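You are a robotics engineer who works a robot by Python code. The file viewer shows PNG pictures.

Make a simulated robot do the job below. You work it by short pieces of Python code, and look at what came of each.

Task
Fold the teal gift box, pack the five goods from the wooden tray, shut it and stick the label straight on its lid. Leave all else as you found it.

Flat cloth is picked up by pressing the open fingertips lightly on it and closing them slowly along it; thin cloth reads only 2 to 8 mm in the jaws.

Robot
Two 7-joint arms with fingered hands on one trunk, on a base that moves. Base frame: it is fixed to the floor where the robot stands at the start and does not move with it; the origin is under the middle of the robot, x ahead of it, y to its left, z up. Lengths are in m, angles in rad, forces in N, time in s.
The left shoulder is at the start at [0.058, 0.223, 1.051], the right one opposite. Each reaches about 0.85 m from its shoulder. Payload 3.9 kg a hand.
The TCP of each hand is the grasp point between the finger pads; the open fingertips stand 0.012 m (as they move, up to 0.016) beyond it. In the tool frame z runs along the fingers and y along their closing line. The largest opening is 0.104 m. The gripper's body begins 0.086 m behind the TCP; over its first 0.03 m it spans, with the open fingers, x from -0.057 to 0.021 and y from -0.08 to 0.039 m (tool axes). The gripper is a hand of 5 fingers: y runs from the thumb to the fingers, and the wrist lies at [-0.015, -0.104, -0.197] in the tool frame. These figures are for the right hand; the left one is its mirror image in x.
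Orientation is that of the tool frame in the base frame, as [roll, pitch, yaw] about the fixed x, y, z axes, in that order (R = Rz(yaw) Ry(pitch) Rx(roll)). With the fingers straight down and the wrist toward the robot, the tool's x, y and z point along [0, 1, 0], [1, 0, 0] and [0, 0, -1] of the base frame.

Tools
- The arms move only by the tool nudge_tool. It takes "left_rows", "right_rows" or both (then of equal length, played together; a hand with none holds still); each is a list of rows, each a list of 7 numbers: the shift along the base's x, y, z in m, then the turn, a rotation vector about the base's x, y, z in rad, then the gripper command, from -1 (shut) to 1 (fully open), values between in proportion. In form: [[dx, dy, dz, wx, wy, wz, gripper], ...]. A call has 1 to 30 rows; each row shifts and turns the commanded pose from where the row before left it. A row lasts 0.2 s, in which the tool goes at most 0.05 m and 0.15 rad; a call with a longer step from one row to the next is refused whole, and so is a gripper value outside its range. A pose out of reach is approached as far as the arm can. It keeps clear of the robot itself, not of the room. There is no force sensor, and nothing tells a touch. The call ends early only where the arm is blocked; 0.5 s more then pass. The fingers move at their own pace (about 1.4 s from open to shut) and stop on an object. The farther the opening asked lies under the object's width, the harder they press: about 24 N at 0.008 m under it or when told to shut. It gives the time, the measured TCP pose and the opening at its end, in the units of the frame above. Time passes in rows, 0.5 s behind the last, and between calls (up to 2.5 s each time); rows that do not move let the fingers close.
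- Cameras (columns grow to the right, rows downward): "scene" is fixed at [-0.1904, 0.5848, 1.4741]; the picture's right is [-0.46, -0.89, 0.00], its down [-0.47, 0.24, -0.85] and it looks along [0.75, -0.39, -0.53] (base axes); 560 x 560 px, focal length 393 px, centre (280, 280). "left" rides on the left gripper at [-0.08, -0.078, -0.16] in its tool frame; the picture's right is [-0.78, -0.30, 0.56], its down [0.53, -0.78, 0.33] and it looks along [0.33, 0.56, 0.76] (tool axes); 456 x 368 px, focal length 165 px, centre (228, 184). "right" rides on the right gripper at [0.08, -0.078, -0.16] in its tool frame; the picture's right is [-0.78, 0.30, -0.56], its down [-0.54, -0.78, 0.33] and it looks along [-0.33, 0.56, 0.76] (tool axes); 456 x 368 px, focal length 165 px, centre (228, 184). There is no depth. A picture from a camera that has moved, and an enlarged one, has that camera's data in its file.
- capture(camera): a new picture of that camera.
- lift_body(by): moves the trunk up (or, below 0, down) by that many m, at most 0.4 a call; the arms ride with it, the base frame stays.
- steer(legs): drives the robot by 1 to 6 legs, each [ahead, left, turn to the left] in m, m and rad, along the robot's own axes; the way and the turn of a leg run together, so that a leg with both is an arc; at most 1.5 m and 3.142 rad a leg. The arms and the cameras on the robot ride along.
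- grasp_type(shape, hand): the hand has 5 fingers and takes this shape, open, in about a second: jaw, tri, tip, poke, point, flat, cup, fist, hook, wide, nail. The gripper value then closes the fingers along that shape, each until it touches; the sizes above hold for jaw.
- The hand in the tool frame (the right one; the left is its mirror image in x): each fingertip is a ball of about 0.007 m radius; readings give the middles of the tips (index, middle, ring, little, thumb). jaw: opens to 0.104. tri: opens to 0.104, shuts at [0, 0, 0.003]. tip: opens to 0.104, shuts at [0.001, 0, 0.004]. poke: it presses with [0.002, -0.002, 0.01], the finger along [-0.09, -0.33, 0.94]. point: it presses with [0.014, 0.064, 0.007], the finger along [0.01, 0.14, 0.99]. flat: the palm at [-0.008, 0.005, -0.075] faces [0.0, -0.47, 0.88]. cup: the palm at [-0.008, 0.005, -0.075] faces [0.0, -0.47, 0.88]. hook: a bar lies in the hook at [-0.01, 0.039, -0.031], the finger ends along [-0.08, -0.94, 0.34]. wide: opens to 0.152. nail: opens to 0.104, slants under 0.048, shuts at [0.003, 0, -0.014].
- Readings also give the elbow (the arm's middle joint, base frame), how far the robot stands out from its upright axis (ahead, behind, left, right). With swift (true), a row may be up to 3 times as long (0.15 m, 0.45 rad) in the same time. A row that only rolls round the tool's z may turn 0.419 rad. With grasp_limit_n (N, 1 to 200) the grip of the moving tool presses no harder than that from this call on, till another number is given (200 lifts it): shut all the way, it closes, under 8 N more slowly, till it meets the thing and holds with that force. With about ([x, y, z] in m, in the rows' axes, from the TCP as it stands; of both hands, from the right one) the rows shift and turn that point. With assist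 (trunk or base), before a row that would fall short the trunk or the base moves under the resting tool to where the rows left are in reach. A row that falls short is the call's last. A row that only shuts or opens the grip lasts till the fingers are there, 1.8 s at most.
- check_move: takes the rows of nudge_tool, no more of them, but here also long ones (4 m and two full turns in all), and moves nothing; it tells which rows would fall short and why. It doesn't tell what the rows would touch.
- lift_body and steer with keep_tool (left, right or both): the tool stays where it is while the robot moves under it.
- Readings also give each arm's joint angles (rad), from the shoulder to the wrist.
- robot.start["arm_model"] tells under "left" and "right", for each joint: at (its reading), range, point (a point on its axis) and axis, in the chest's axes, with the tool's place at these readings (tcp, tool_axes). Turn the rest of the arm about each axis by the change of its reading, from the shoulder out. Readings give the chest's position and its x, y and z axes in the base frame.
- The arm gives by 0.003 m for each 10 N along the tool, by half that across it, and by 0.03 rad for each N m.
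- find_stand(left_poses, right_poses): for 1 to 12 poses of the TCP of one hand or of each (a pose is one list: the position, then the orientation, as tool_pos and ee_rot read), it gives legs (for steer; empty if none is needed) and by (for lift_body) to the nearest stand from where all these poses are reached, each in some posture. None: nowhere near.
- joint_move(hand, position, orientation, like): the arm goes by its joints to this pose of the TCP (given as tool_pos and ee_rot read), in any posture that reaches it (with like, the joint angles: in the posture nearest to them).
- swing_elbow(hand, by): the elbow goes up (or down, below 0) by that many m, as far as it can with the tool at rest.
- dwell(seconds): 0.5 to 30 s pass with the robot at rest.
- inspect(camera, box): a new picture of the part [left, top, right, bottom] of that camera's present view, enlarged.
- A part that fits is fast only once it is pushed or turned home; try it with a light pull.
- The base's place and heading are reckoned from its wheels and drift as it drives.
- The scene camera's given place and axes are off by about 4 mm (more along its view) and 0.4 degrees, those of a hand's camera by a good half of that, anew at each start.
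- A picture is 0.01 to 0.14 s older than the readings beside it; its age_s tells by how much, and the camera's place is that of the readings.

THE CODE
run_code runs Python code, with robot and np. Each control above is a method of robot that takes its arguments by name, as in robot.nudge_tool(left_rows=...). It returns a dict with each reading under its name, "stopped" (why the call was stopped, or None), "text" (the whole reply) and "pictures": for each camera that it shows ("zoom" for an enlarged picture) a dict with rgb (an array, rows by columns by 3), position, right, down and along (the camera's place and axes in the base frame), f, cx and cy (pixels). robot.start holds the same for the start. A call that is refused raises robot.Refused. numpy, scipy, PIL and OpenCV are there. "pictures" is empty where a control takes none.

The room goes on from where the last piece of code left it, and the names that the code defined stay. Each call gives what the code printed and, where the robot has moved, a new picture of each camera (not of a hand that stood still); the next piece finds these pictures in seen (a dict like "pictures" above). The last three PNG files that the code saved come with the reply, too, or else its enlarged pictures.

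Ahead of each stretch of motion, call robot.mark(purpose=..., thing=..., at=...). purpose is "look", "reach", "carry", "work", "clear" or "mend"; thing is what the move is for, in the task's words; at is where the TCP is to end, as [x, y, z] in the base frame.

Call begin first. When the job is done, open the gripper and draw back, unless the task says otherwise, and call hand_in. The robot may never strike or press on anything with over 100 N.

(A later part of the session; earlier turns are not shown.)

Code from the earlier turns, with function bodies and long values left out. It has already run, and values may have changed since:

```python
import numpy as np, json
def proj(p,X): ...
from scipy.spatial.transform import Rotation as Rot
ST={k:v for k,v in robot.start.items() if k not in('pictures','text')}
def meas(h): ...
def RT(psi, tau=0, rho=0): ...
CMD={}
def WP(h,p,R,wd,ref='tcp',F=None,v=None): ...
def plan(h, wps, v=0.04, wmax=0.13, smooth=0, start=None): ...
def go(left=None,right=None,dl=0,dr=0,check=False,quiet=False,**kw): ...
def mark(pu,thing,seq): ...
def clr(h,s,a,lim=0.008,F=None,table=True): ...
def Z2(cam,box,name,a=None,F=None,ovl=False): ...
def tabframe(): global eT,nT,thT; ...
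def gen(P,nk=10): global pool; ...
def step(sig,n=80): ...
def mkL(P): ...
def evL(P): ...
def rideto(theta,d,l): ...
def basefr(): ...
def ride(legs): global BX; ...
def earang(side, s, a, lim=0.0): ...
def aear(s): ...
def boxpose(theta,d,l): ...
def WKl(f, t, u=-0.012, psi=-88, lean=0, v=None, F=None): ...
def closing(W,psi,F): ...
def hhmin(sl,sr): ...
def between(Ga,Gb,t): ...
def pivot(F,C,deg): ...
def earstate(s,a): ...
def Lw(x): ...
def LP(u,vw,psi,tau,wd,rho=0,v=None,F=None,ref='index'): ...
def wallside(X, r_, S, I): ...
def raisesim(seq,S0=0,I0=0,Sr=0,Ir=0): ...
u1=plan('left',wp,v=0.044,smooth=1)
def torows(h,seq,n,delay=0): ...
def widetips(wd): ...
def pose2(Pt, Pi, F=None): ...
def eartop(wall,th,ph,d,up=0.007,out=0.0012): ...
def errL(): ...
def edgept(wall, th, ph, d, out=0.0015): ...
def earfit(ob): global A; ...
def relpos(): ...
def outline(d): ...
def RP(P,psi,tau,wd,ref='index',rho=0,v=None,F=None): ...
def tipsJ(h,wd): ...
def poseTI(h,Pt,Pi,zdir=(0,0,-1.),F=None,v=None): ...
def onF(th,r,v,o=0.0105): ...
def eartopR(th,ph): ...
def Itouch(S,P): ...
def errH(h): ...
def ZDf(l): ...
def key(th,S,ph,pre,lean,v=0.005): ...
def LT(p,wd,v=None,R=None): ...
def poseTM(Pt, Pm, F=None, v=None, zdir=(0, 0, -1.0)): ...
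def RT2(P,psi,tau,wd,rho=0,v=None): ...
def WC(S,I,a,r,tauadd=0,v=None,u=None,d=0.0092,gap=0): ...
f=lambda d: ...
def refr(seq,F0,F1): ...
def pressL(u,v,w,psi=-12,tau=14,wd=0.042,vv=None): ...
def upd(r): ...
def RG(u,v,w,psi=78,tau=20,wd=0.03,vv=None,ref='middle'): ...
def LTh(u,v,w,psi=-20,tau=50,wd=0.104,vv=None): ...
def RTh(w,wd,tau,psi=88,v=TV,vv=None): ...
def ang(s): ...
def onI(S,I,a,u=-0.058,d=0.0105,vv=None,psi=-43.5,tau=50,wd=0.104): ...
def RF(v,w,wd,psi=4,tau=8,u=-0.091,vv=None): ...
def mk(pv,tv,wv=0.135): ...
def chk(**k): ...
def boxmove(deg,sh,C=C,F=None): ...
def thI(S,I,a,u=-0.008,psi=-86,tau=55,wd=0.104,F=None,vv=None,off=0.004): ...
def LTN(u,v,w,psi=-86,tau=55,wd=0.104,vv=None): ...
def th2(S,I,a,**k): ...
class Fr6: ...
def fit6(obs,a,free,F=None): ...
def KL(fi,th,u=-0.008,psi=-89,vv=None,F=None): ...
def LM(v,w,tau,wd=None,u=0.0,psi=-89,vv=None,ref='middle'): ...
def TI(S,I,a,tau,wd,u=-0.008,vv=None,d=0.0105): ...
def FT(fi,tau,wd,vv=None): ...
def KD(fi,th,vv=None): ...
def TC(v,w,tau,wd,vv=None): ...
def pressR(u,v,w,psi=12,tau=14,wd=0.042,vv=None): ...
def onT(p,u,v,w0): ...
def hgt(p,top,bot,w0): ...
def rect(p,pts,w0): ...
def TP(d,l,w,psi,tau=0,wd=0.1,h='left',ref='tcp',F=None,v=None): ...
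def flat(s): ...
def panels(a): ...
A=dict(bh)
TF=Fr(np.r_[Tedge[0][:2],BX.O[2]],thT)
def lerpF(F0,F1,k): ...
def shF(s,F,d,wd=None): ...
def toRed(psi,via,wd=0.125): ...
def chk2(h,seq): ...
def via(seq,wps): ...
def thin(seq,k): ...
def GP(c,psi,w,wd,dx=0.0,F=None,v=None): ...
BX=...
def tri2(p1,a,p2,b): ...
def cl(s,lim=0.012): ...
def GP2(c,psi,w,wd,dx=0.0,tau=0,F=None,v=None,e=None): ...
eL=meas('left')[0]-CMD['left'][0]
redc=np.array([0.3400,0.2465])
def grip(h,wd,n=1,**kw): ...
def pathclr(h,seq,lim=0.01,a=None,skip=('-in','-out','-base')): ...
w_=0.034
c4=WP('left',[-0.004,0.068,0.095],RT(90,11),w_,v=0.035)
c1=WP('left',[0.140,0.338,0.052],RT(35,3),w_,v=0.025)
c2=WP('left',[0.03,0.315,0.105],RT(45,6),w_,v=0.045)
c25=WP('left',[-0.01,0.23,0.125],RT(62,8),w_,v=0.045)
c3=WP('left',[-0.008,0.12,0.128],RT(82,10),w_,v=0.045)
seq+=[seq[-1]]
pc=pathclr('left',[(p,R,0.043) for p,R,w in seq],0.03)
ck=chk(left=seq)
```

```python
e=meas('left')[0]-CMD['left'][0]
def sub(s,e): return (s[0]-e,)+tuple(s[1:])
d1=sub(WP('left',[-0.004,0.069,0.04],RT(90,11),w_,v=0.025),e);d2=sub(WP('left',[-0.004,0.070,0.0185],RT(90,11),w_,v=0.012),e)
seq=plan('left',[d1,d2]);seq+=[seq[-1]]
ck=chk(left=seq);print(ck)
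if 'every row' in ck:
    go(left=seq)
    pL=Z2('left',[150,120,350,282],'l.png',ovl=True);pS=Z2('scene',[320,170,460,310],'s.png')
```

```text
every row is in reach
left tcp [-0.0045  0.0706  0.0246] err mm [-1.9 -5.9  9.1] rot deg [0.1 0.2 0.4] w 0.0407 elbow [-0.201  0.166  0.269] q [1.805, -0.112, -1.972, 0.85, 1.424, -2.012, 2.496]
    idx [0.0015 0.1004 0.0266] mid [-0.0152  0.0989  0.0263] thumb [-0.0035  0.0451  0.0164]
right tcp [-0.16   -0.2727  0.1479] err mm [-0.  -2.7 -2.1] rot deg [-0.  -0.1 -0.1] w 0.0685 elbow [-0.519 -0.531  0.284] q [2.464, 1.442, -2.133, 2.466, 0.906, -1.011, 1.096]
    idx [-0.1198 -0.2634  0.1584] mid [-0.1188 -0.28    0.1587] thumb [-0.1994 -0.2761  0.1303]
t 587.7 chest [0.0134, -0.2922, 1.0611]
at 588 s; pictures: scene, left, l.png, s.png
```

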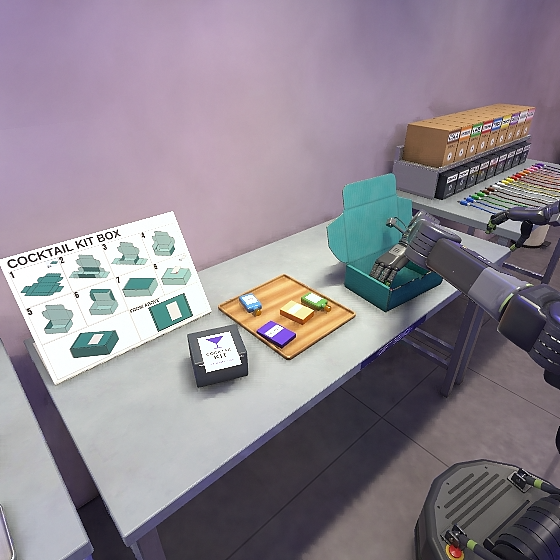

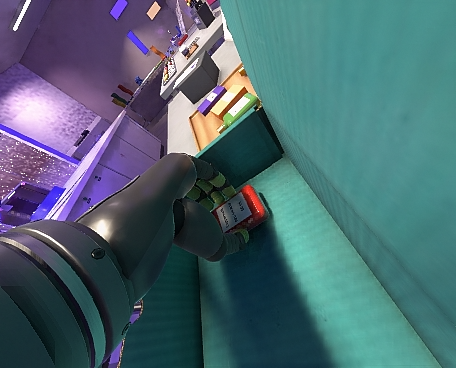

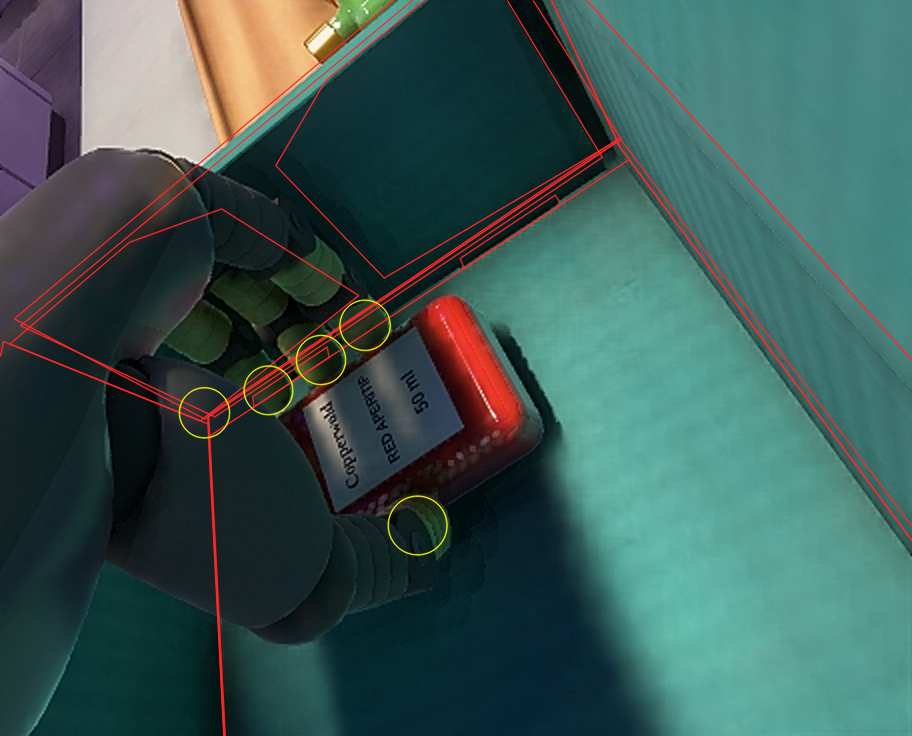

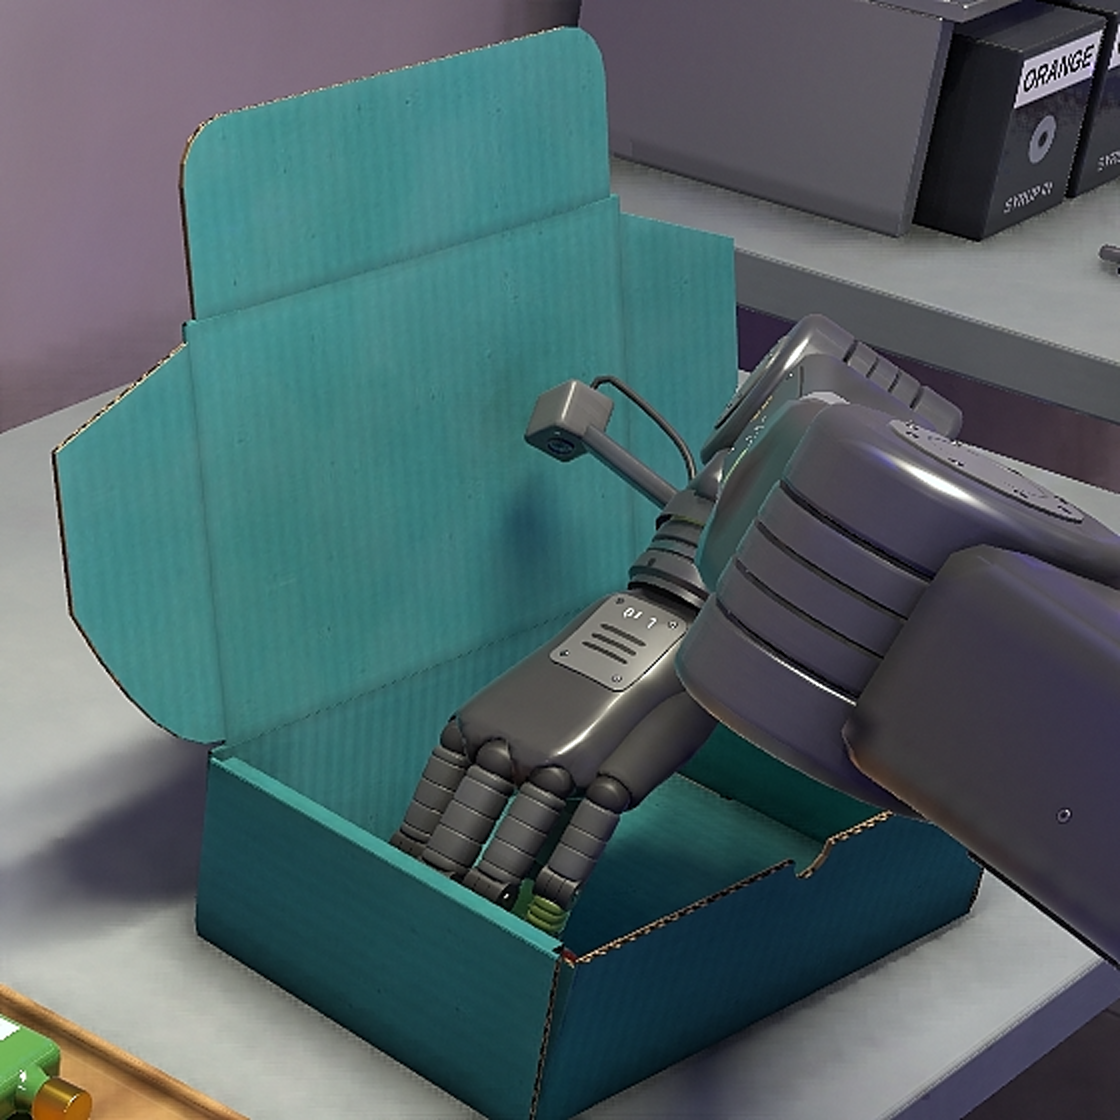

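```python
from scipy.optimize import least_squares
def pnp(p,px,L,W,F,x0):
    obj=np.array([[L/2,W/2,0],[-L/2,W/2,0],[-L/2,-W/2,0],[L/2,-W/2,0]])
    def r(x):
        X=obj@Rot.from_euler('xyz',x[3:],degrees=True).as_matrix().T+x[:3]
        return (proj(p,np.array([F.w(q) for q in X]))*2-np.array(px)).ravel()
    s=least_squares(r,x0,x_scale=[1e-3]*3+[1]*3);return np.round(s.x,4),round(np.sqrt(np.mean(s.fun**2)),2)
print(pnp(pL,[(415,328),(302,404),(338,513),(465,427)],0.040,0.0316,BX,[0,0.07,0.025,0,0,0]))
```

```text
(array([-0.0031,  0.0731,  0.0237, 10.2662,  0.0471,  3.4519]), np.float64(1.56))
at 588 s; pictures: none, as the robot has not moved
```

```python
o1=sub(WP('left',[-0.004,0.068,0.022],RT(90,11),0.054),e)
mark('clear','red bottle',[sub(WP('left',[-0.004,0.068,0.11],RT(90,11),0.054),e)])
go(left=[o1,o1,o1],quiet=True,grasp_limit_n=200)
print(ST['left_width'],np.round(errH('left')*1e3,1))
purc=np.array([0.2105,0.3870])
u1=sub(WP('left',[-0.006,0.064,0.06],RT(90,11),0.056,v=0.025),e)
u2=WP('left',[-0.012,0.075,0.118],RT(84,8),0.06,v=0.04)
u3=WP('left',[-0.015,0.20,0.125],RT(50,3),0.09,v=0.045)
u4=GP2(purc+[-0.005,-0.01],8,0.075,0.112,-0.009,0,v=0.045)
u5=GP2(purc,6.3,0.038,0.112,-0.009,0,v=0.025)
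seq=plan('left',[u1,u2,u3,u4,u5],smooth=1);seq+=[seq[-1]]
pc=pathclr('left',seq,0.02);ck=chk(left=seq);print(len(seq),pc,ck)
```

```text
Traceback (most recent call last):
  File "code478", line 3, in <module>
    go(left=[o1,o1,o1],quiet=True,grasp_limit_n=200)
    ~~^^^^^^^^^^^^^^^^^^^^^^^^^^^^^^^^^^^^^^^^^^^^^^
  File "code15", line 53, in go
    if left:A['left'],S['left']=torows('left',left,n,dl)
                                ~~~~~~^^^^^^^^^^^^^^^^^^
  File "code369", line 10, in torows
    for q,S,wd in seq:
        ^^^^^^
ValueError: too many values to unpack (expected 3)
at 588 s; pictures: none, as the robot has not moved
```

```python
go(left=[o1[:3]]*2,quiet=True,grasp_limit_n=200)
print(ST['left_width'],np.round(errH('left')*1e3,1))
purc=np.array([0.2105,0.3870])
u1=sub(WP('left',[-0.006,0.064,0.06],RT(90,11),0.056,v=0.025),e)
u2=WP('left',[-0.012,0.075,0.118],RT(84,8),0.06,v=0.04)
u3=WP('left',[-0.015,0.20,0.125],RT(50,3),0.09,v=0.045)
u4=GP2(purc+[-0.005,-0.01],8,0.075,0.112,-0.009,0,v=0.045)
u5=GP2(purc,6.3,0.038,0.112,-0.009,0,v=0.025)
seq=plan('left',[u1,u2,u3,u4,u5],smooth=1);seq+=[seq[-1]]
pc=pathclr('left',seq,0.02);ck=chk(left=seq);print(len(seq),pc,ck)
if 'every row' in ck and ST['left_width']>0.048:
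    mark('reach','purple recipe cards',seq);go(left=seq)
    pL=Z2('left',[160,140,340,286],'l.png');pS=Z2('scene',[225,275,345,375],'s.png');pR=Z2('right',[0,0,200,162],'r.png',ovl=True)
```

```text
0.0554 [-1.6 -4.5  3. ]
16 {'middle-eFL': 6, 'index-eFL': 15, 'ring-eFL': 7, 'little-eFL': 14, 'middle-eBL': 20, 'index-eBL': 13, 'middle-SL': 11, 'index-SL': 16, 'ring-SL': 12, 'little-SL': 19, 'middle-IL': 2, 'index-IL': 8, 'ring-IL': 3, 'little-IL': 10} every row is in reach
left tcp [0.0116 0.4335 0.0371] err mm [ 1.3 -4.1 -0.9] rot deg [0.1 0.2 0.1] w 0.1137 elbow [-0.372  0.53   0.295] q [2.096, 1.194, -2.117, 1.609, 1.208, -0.894, 0.881]
    idx [0.0741 0.4425 0.0365] mid [0.0701 0.4594 0.0348] thumb [-0.05    0.4188  0.0381]
right tcp [-0.1598 -0.2719  0.1479] err mm [ 0.2 -1.9 -2.1] rot deg [-0.2 -0.1 -0.2] w 0.0685 elbow [-0.519 -0.527  0.29 ] q [2.452, 1.443, -2.143, 2.463, 0.892, -0.998, 1.098]
    idx [-0.1196 -0.2627  0.1584] mid [-0.1186 -0.2793  0.1587] thumb [-0.1992 -0.2753  0.1304]
t 593.8 chest [0.0118, -0.2901, 1.0632]
at 594 s; pictures: scene, left, l.png, s.png, r.png
```

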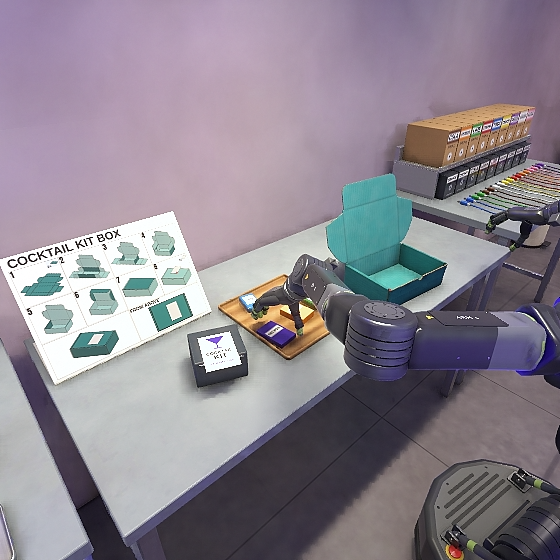

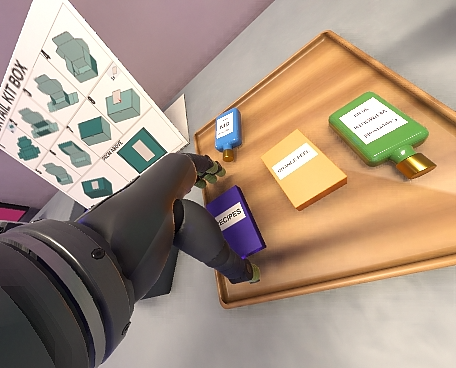

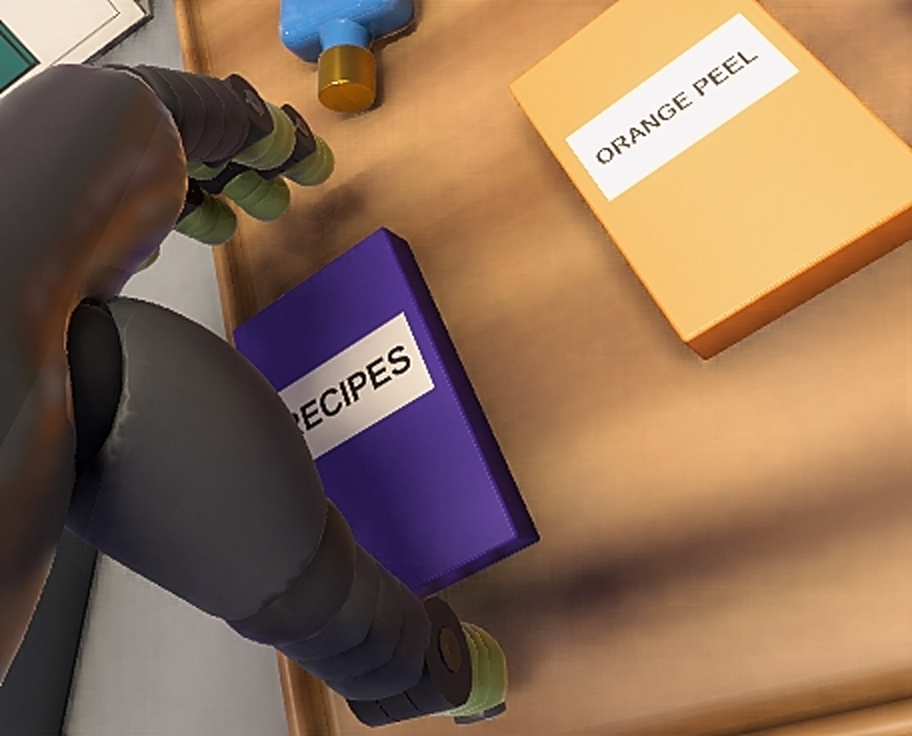

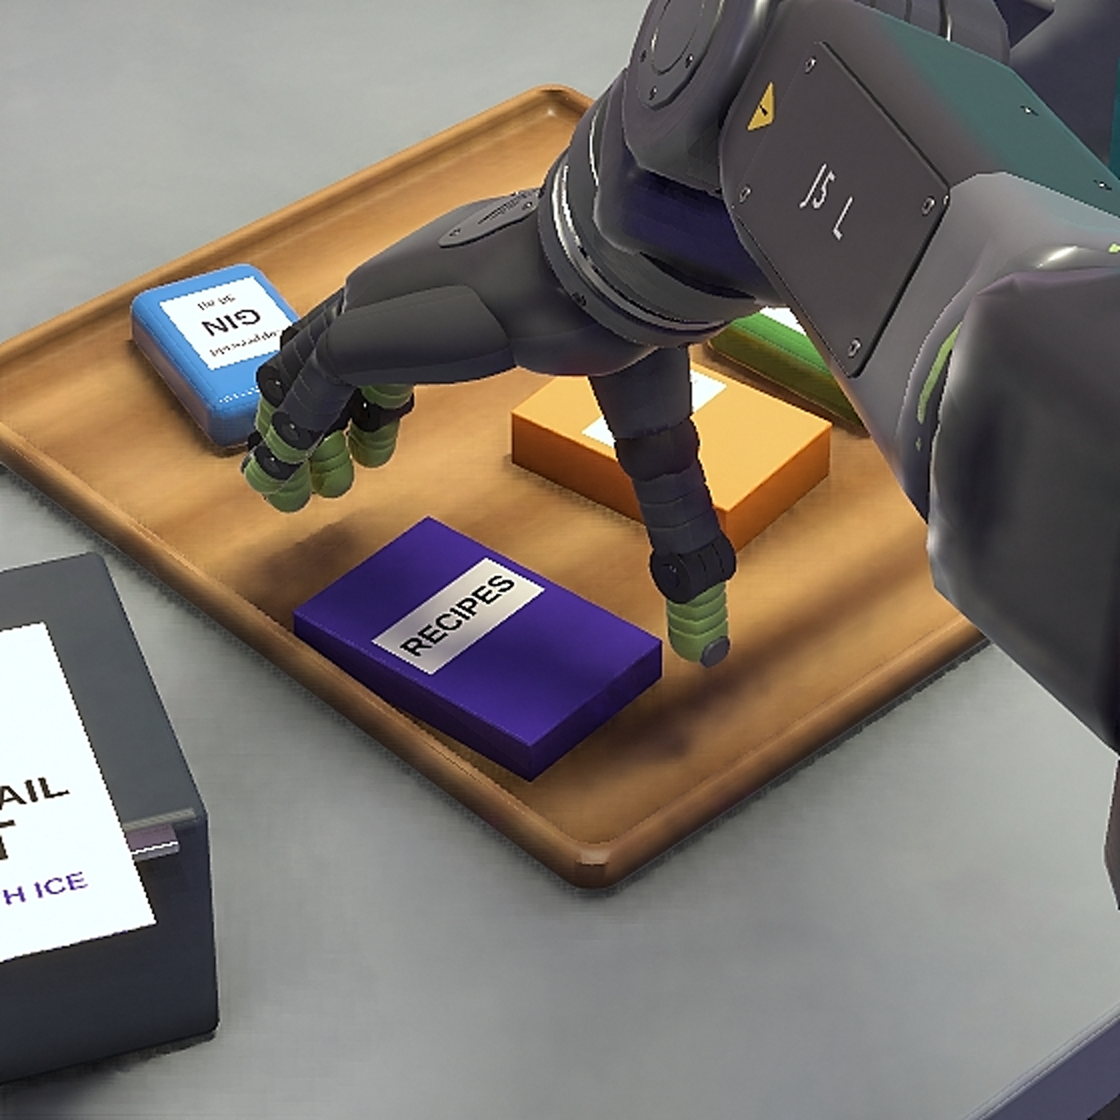

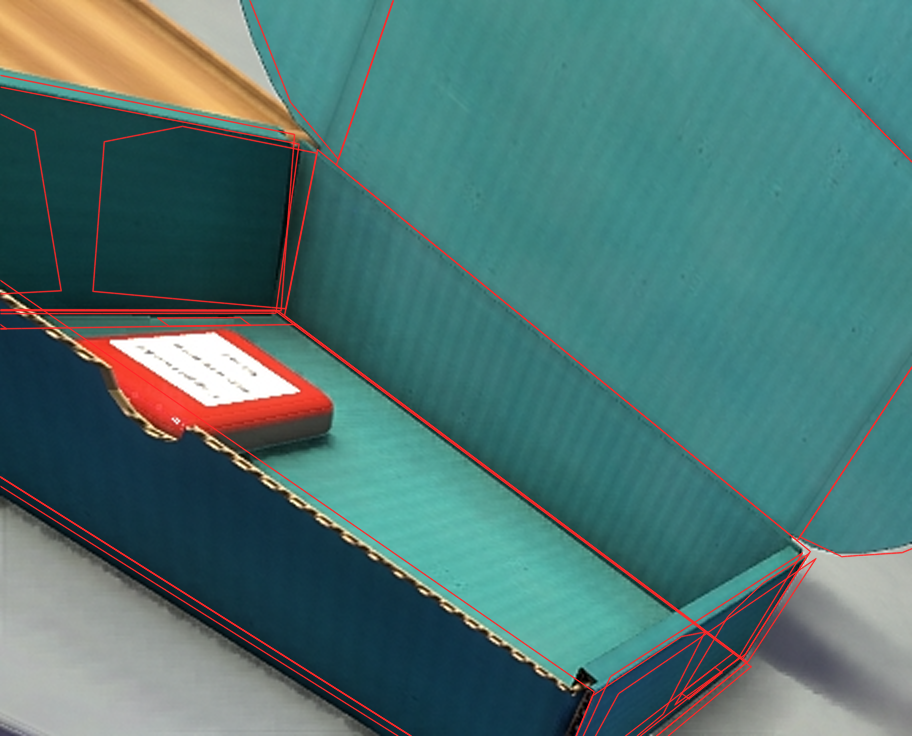

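```python
for q in [(385,227),(520,538),(234,332)]: print(np.round(onT(pL,*q,0.017),4))
pA=Z2('left',[200,70,440,220],'a.png');pB=Z2('left',[190,85,290,175],'b.png')
print(ST['left_fingertips'])
```

```text
[0.2553 0.365  0.017 ]
[0.1695 0.3545 0.017 ]
[0.2481 0.4212 0.017 ]
[[-0.0057, 0.0629, 0.0004], [0.0116, 0.0629, 0.0022], [0.0277, 0.0643, -0.0017], [0.0417, 0.0569, -0.0195], [0.0, -0.0633, -0.0008]]
at 594 s; pictures: a.png, b.png
```

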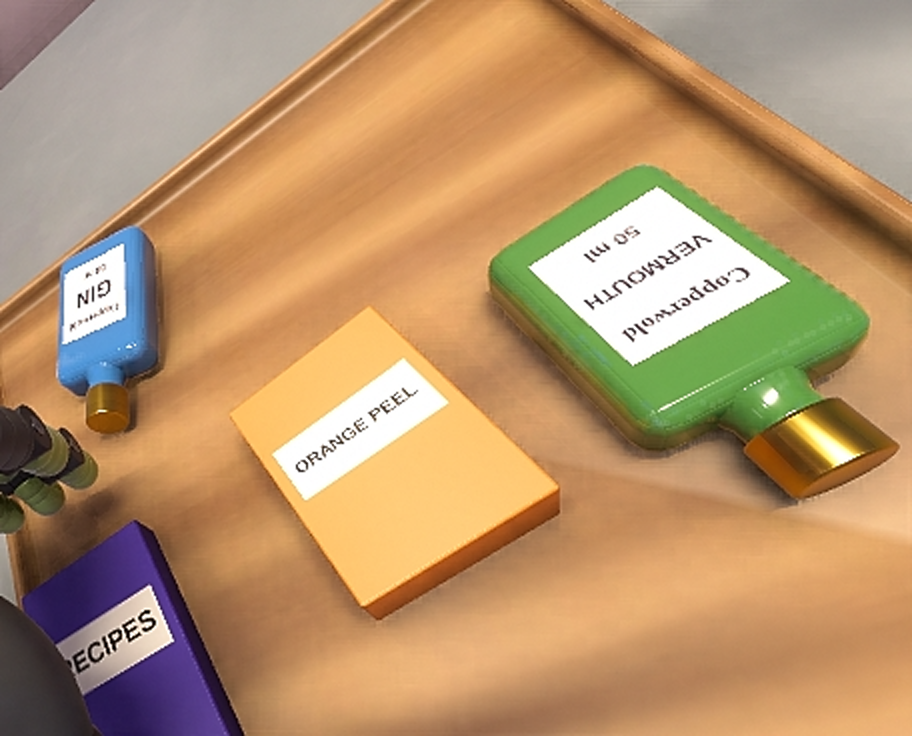

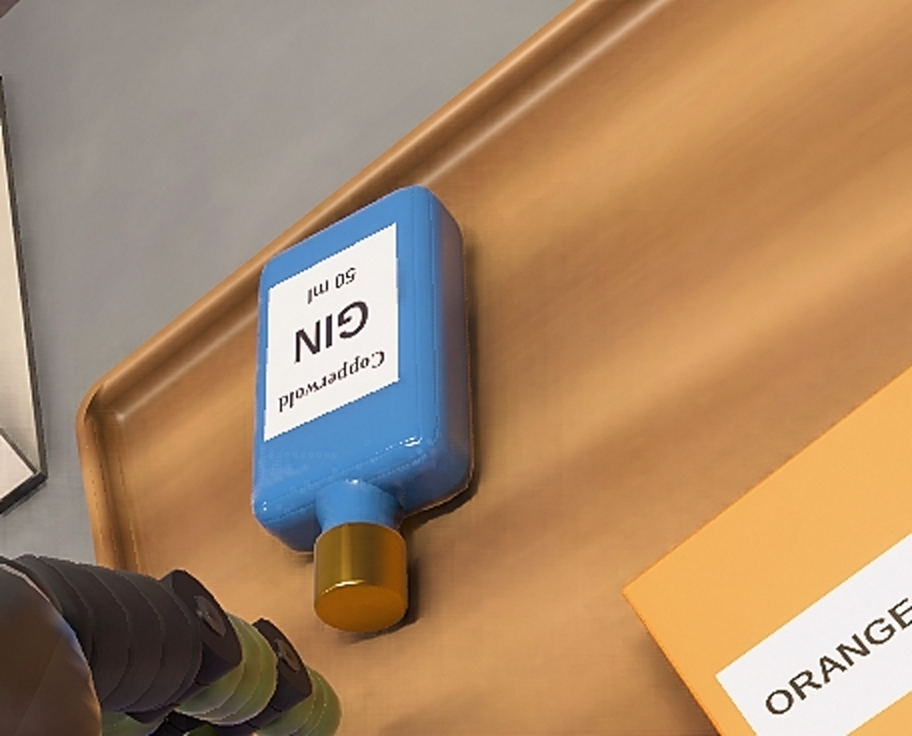

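```python
print('orange',rect(pA,[(230,413),(364,606),(560,488),(368,306)],0.0232))
print('green',rect(pA,[(528,266),(633,365),(790,282),(657,186)],0.025), np.round(onT(pA,850,472,0.015),4))
print('blue',rect(pB,[(270,288),(264,441),(398,379),(396,221)],0.025), np.round(onT(pB,361,608,0.015),4))
print('rim',[np.round(onT(pB,*q,0.015),4) for q in [(200,315),(520,70)]],[np.round(onT(pB,*q,0.005),4) for q in [(200,362),(520,135)]])
print('blue base',[np.round(onT(pB,*q,0.022),4) for q in [(290,242),(390,190)]])
print('green base',[np.round(onT(pA,*q,0.022),4) for q in [(520,238),(610,180)]])
purc=np.array([0.2088,0.3878])
e=meas('left')[0]-CMD['left'][0]
g=GP2(purc,7,0.0165,0.106,-0.009,0,e=e,v=0.012)
seq=plan('left',[g]);seq+=[seq[-1]]
go(left=seq,quiet=True);print(np.round(TF.b(meas('left')[0]),4),np.round(errH('left')*1e3,1),ST['left_fingertips'])
pL=Z2('left',[160,140,340,286],'l.png');pS=Z2('scene',[235,295,315,375],'s.png')
```

```text
orange (array([0.2369, 0.2853]), np.float64(0.0791), np.float64(0.0533), np.float64(9.6))
green (array([0.2433, 0.211 ]), np.float64(0.0403), np.float64(0.0317), np.float64(3.4)) [0.1839 0.2068 0.015 ]
blue (array([0.3621, 0.3517]), np.float64(0.0399), np.float64(0.0317), np.float64(-15.1)) [0.3041 0.3663 0.015 ]
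rim [array([0.4074, 0.3854, 0.015 ]), array([0.4063, 0.2981, 0.015 ])] [array([0.407 , 0.3939, 0.005 ]), array([0.4026, 0.3047, 0.005 ])]
blue base [array([0.398 , 0.3556, 0.022 ]), array([0.391 , 0.3309, 0.022 ])]
green base [array([0.2743, 0.2241, 0.022 ]), array([0.2759, 0.2004, 0.022 ])]
[0.2117 0.3774 0.0179] [ 3.2 -5.3  0.5] [[-0.0069, 0.0587, 0.0027], [0.0113, 0.0605, 0.0042], [0.0277, 0.0605, -0.0003], [0.0429, 0.0566, -0.0201], [0.0001, -0.0586, 0.0026]]
at 595 s; pictures: scene, left, l.png, s.png
```

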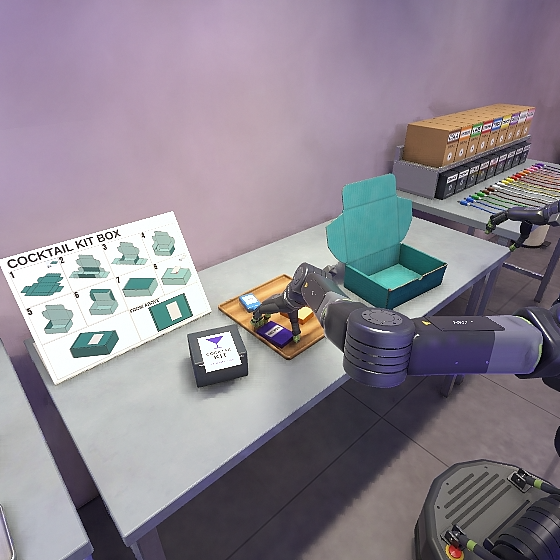

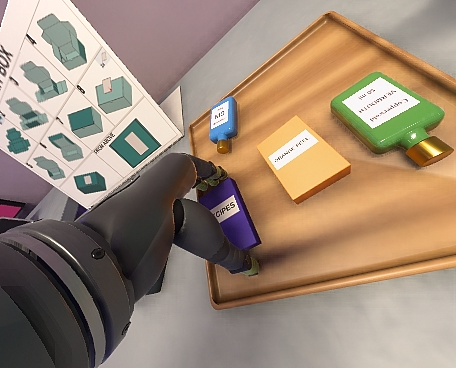

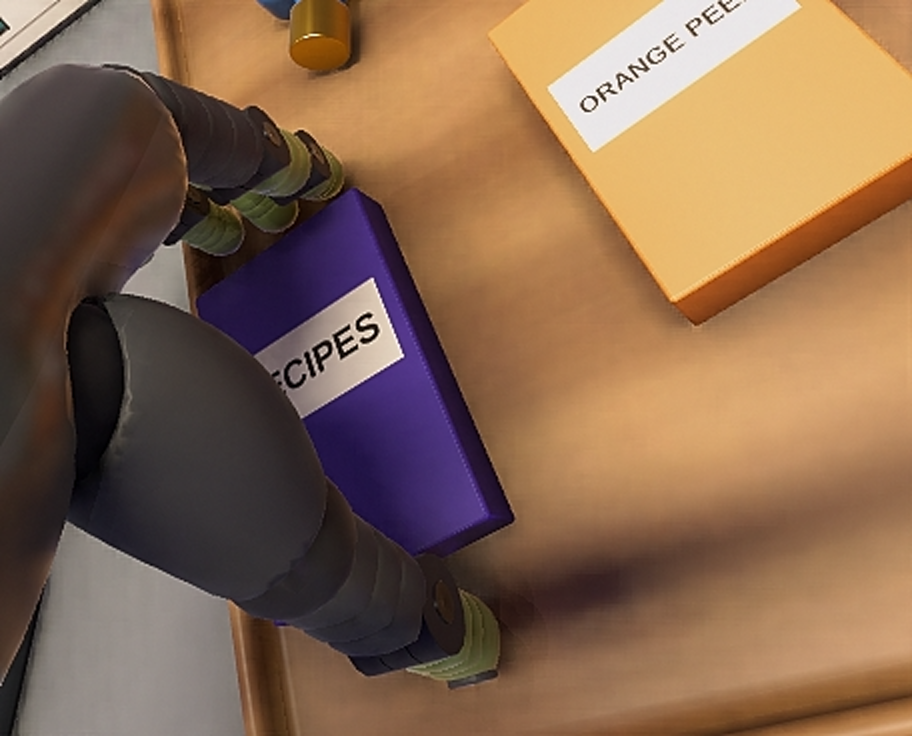

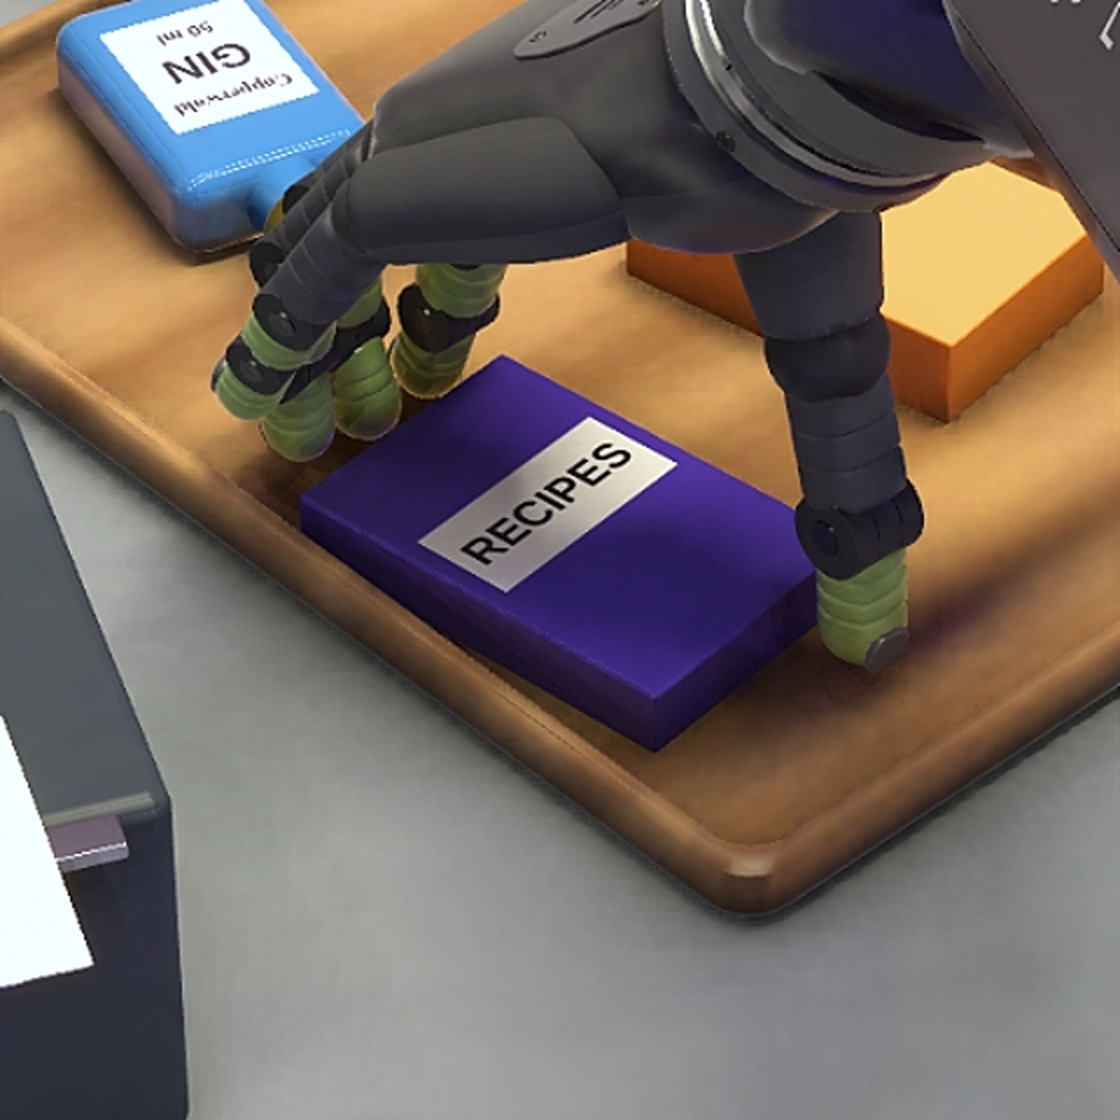

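```python
s=(CMD['left'][0]+np.array([0,0,-0.0012]),CMD['left'][1],0.106)
go(left=[s,(s[0],s[1],0.092)],quiet=True,grasp_limit_n=12)
grip('left',0.076,grasp_limit_n=12)
print(ST['left_width'],ST['left_fingertips'],np.round(TF.b(meas('left')[0]),4))
w_=0.076
c1=GP2(purc+[0,-0.004],7,0.05,w_,-0.009,0,e=e,v=0.02)
c2=WP('left',[0.012,0.33,0.112],RT(10,0),w_,v=0.045)
c3=WP('left',[0.0,0.12,0.125],RT(3,0),w_,v=0.048)
c35=WP('left',[0.0,-0.06,0.115],RT(0,0),w_,v=0.048)
c4=WP('left',[0.002,-0.082,0.07],RT(0,0),w_,v=0.03)
seq=plan('left',[c1,c2,c3,c35,c4],smooth=1);seq+=[seq[-1]]
pc=pathclr('left',[(p,R,0.087) for p,R,w in seq],0.03);ck=chk(left=seq)
print(len(seq),pc,ck,[hhmin(s,CMD['right']) for s in seq[-3:]])
pL=Z2('left',[160,140,340,286],'l.png')
```

```text
0.0887 [[-0.0056, 0.0491, 0.0049], [0.0101, 0.0502, 0.0039], [0.0283, 0.0498, 0.0004], [0.0421, 0.045, -0.0134], [-0.0002, -0.0504, 0.0041]] [0.2088 0.3779 0.0166]
16 {'middle-B': 25, 'index-B': 29, 'ring-B': 26, 'little-B': 30, 'middle-lid': 25, 'ring-lid': 26, 'little-lid': 30, 'index-eBR': 30, 'index-IR': 25} every row is in reach [(np.float64(0.113), np.str_('cam'), np.str_('index')), (np.float64(0.093), np.str_('cam'), np.str_('index')), (np.float64(0.093), np.str_('cam'), np.str_('index'))]
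at 597 s; pictures: scene, left, l.png
```

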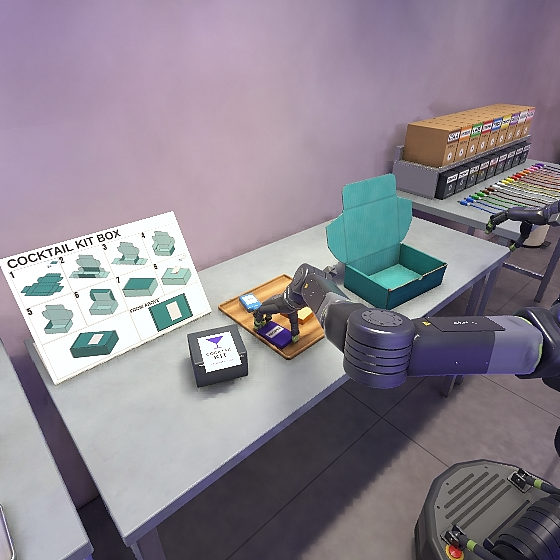

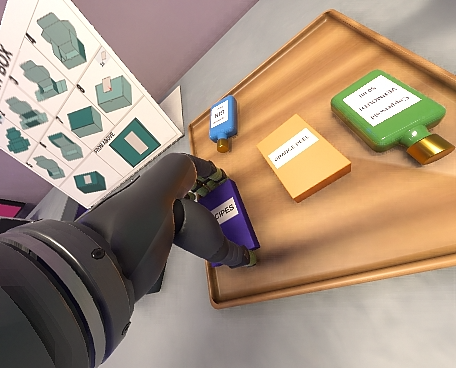

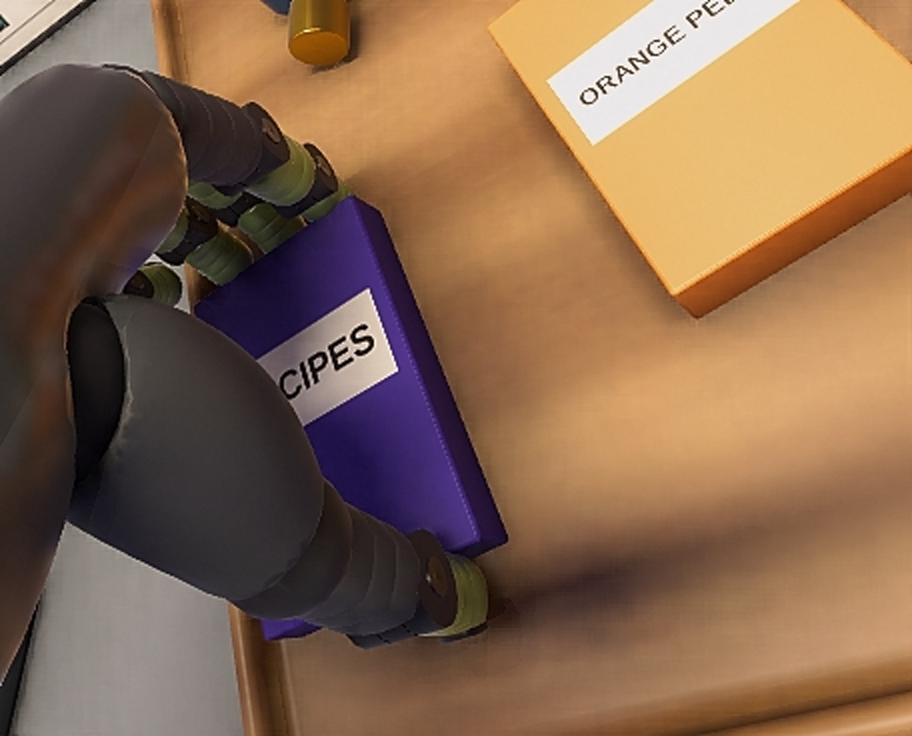

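```python
c5=WP('left',[0.002,-0.083,0.032],RT(0,0),w_,v=0.022)
seq=plan('left',[c1,c2,c3,c35,c4,c5],smooth=1);seq+=[seq[-1]]
mark('carry','purple recipe cards',[WP('left',[0.002,-0.09,0.014],RT(0,0),w_)])
go(left=seq)
pL=Z2('left',[130,110,380,312],'l.png',ovl=True);pR=Z2('right',[0,0,250,202],'r.png',ovl=True)
```

```text
left tcp [ 0.0025 -0.0866  0.0318] err mm [ 0.5 -3.6 -0.2] rot deg [ 0.1  0.1 -0.2] w 0.0857 elbow [-0.198  0.203  0.315] q [1.96, 0.014, -1.951, 1.339, 1.204, -1.164, 1.543]
    idx [ 0.0505 -0.093   0.0272] mid [ 0.052  -0.0756  0.0273] thumb [-0.0474 -0.0861  0.0299]
right tcp [-0.1597 -0.2726  0.1479] err mm [ 0.3 -2.6 -2.1] rot deg [-0.  -0.1 -0.1] w 0.0685 elbow [-0.519 -0.53   0.282] q [2.466, 1.447, -2.114, 2.47, 0.923, -1.019, 1.086]
    idx [-0.1195 -0.2633  0.1584] mid [-0.1185 -0.2799  0.1587] thumb [-0.1991 -0.2759  0.1304]
t 601.8 chest [0.0158, -0.2926, 1.0567]
at 602 s; pictures: scene, left, l.png, r.png
```

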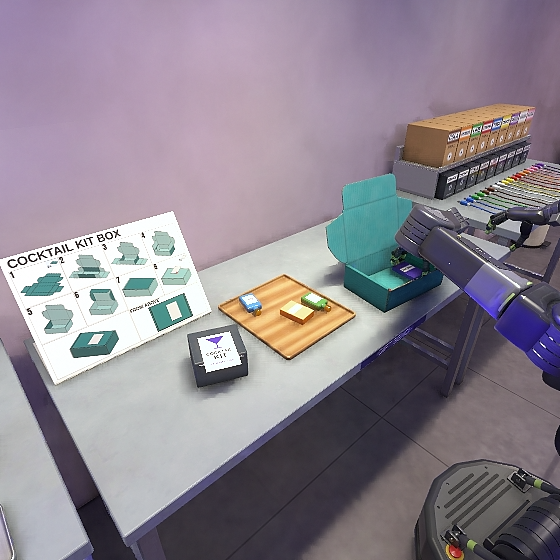

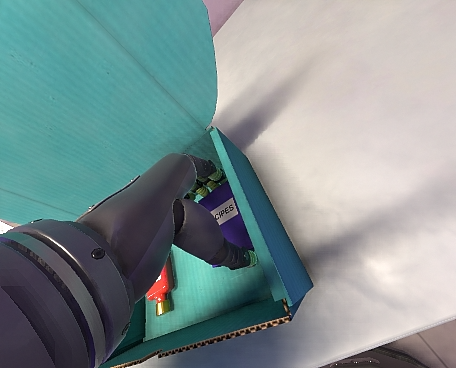

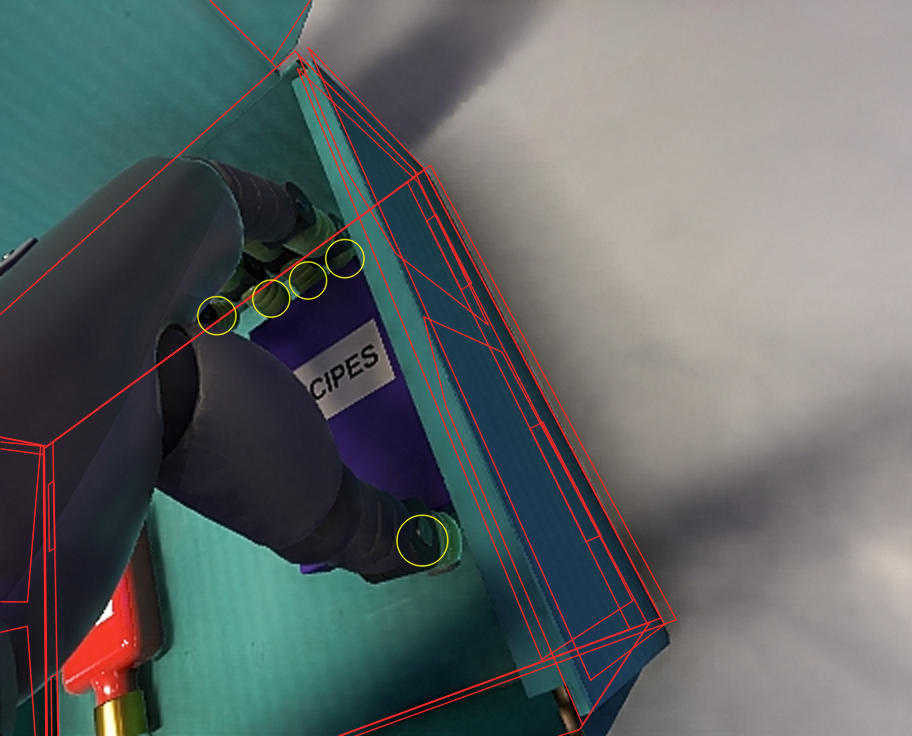

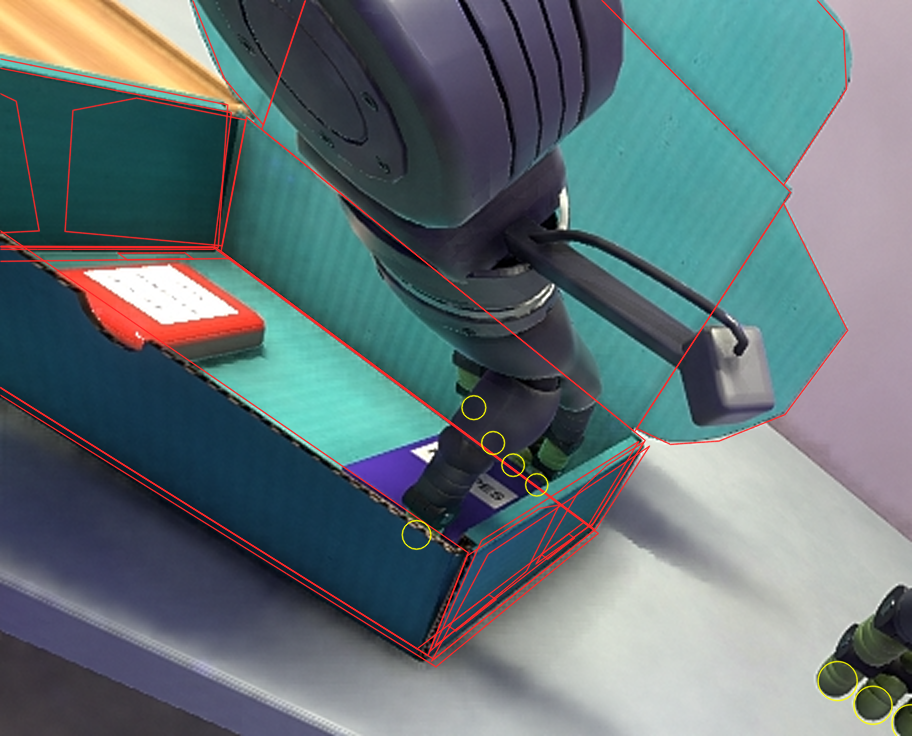

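```python
e=meas('left')[0]-CMD['left'][0]
d=sub(WP('left',[0.003,-0.087,0.0138],RT(0,0),w_,v=0.010),e)
seq=plan('left',[d]);seq+=[seq[-1]]
go(left=seq,quiet=True);print(np.round(BX.b(meas('left')[0]),4),np.round(errH('left')*1e3,1))
orc=np.array([0.2369,0.2853])
u0=sub(WP('left',[0.003,-0.087,0.0145],RT(0,0),0.102),e)
u1=sub(WP('left',[0.001,-0.084,0.06],RT(0,0),0.102,v=0.025),e)
u2=WP('left',[-0.002,-0.06,0.115],RT(0,0),0.102,v=0.04)
u3=WP('left',[0.005,0.20,0.12],RT(8,0),0.102,v=0.048)
u4=GP2(orc+[-0.005,-0.01],9.6,0.075,0.102,-0.008,0,v=0.045)
eT=BX.R@np.array([0.002,-0.004,0])
u5=GP2(orc,9.6,0.038,0.102,-0.008,0,v=0.025,e=eT)
seq=plan('left',[u1,u2,u3,u4,u5],smooth=1,start=u0[:3]);seq+=[seq[-1]]
pc=pathclr('left',seq,0.02);ck=chk(left=seq);print(len(seq),pc,ck)
if BX.b(meas('left')[0])[2]<0.018 and 'every row' in ck:
    mark('clear','purple recipe cards',[u2]);go(left=[u0[:3]],quiet=True,grasp_limit_n=200);print(ST['left_width'])
    if ST['left_width']>0.095:
        mark('reach','orange peel box',seq);go(left=seq)
        pL=Z2('left',[160,140,340,286],'l.png');pR=Z2('right',[0,0,250,202],'r.png',ovl=True)
```

```text
[ 0.0039 -0.0877  0.014 ] [ 1.4 -4.3  0. ]
15 {'middle-B': 17, 'index-B': 20, 'ring-B': 17, 'middle-lid': 18} every row is in reach
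0.0977
left tcp [0.0464 0.3411 0.0406] err mm [-0.7 -3.8  2.6] rot deg [-0.   0.  -0.1] w 0.0976 elbow [-0.307  0.485  0.307] q [2.063, 0.958, -2.079, 1.593, 1.154, -0.998, 1.166]
    idx [0.1028 0.3521 0.0377] mid [0.0985 0.3679 0.0366] thumb [-0.01    0.3248  0.0383]
right tcp [-0.159  -0.2716  0.1482] err mm [ 1.  -1.6 -1.8] rot deg [-0.  -0.1 -0.1] w 0.0685 elbow [-0.52  -0.531  0.282] q [2.459, 1.447, -2.121, 2.466, 0.915, -1.012, 1.086]
    idx [-0.1187 -0.2623  0.1587] mid [-0.1177 -0.2789  0.159 ] thumb [-0.1983 -0.2749  0.1307]
t 611.8 chest [0.0139, -0.2911, 1.0585]
at 612 s; pictures: scene, left, l.png, r.png
```

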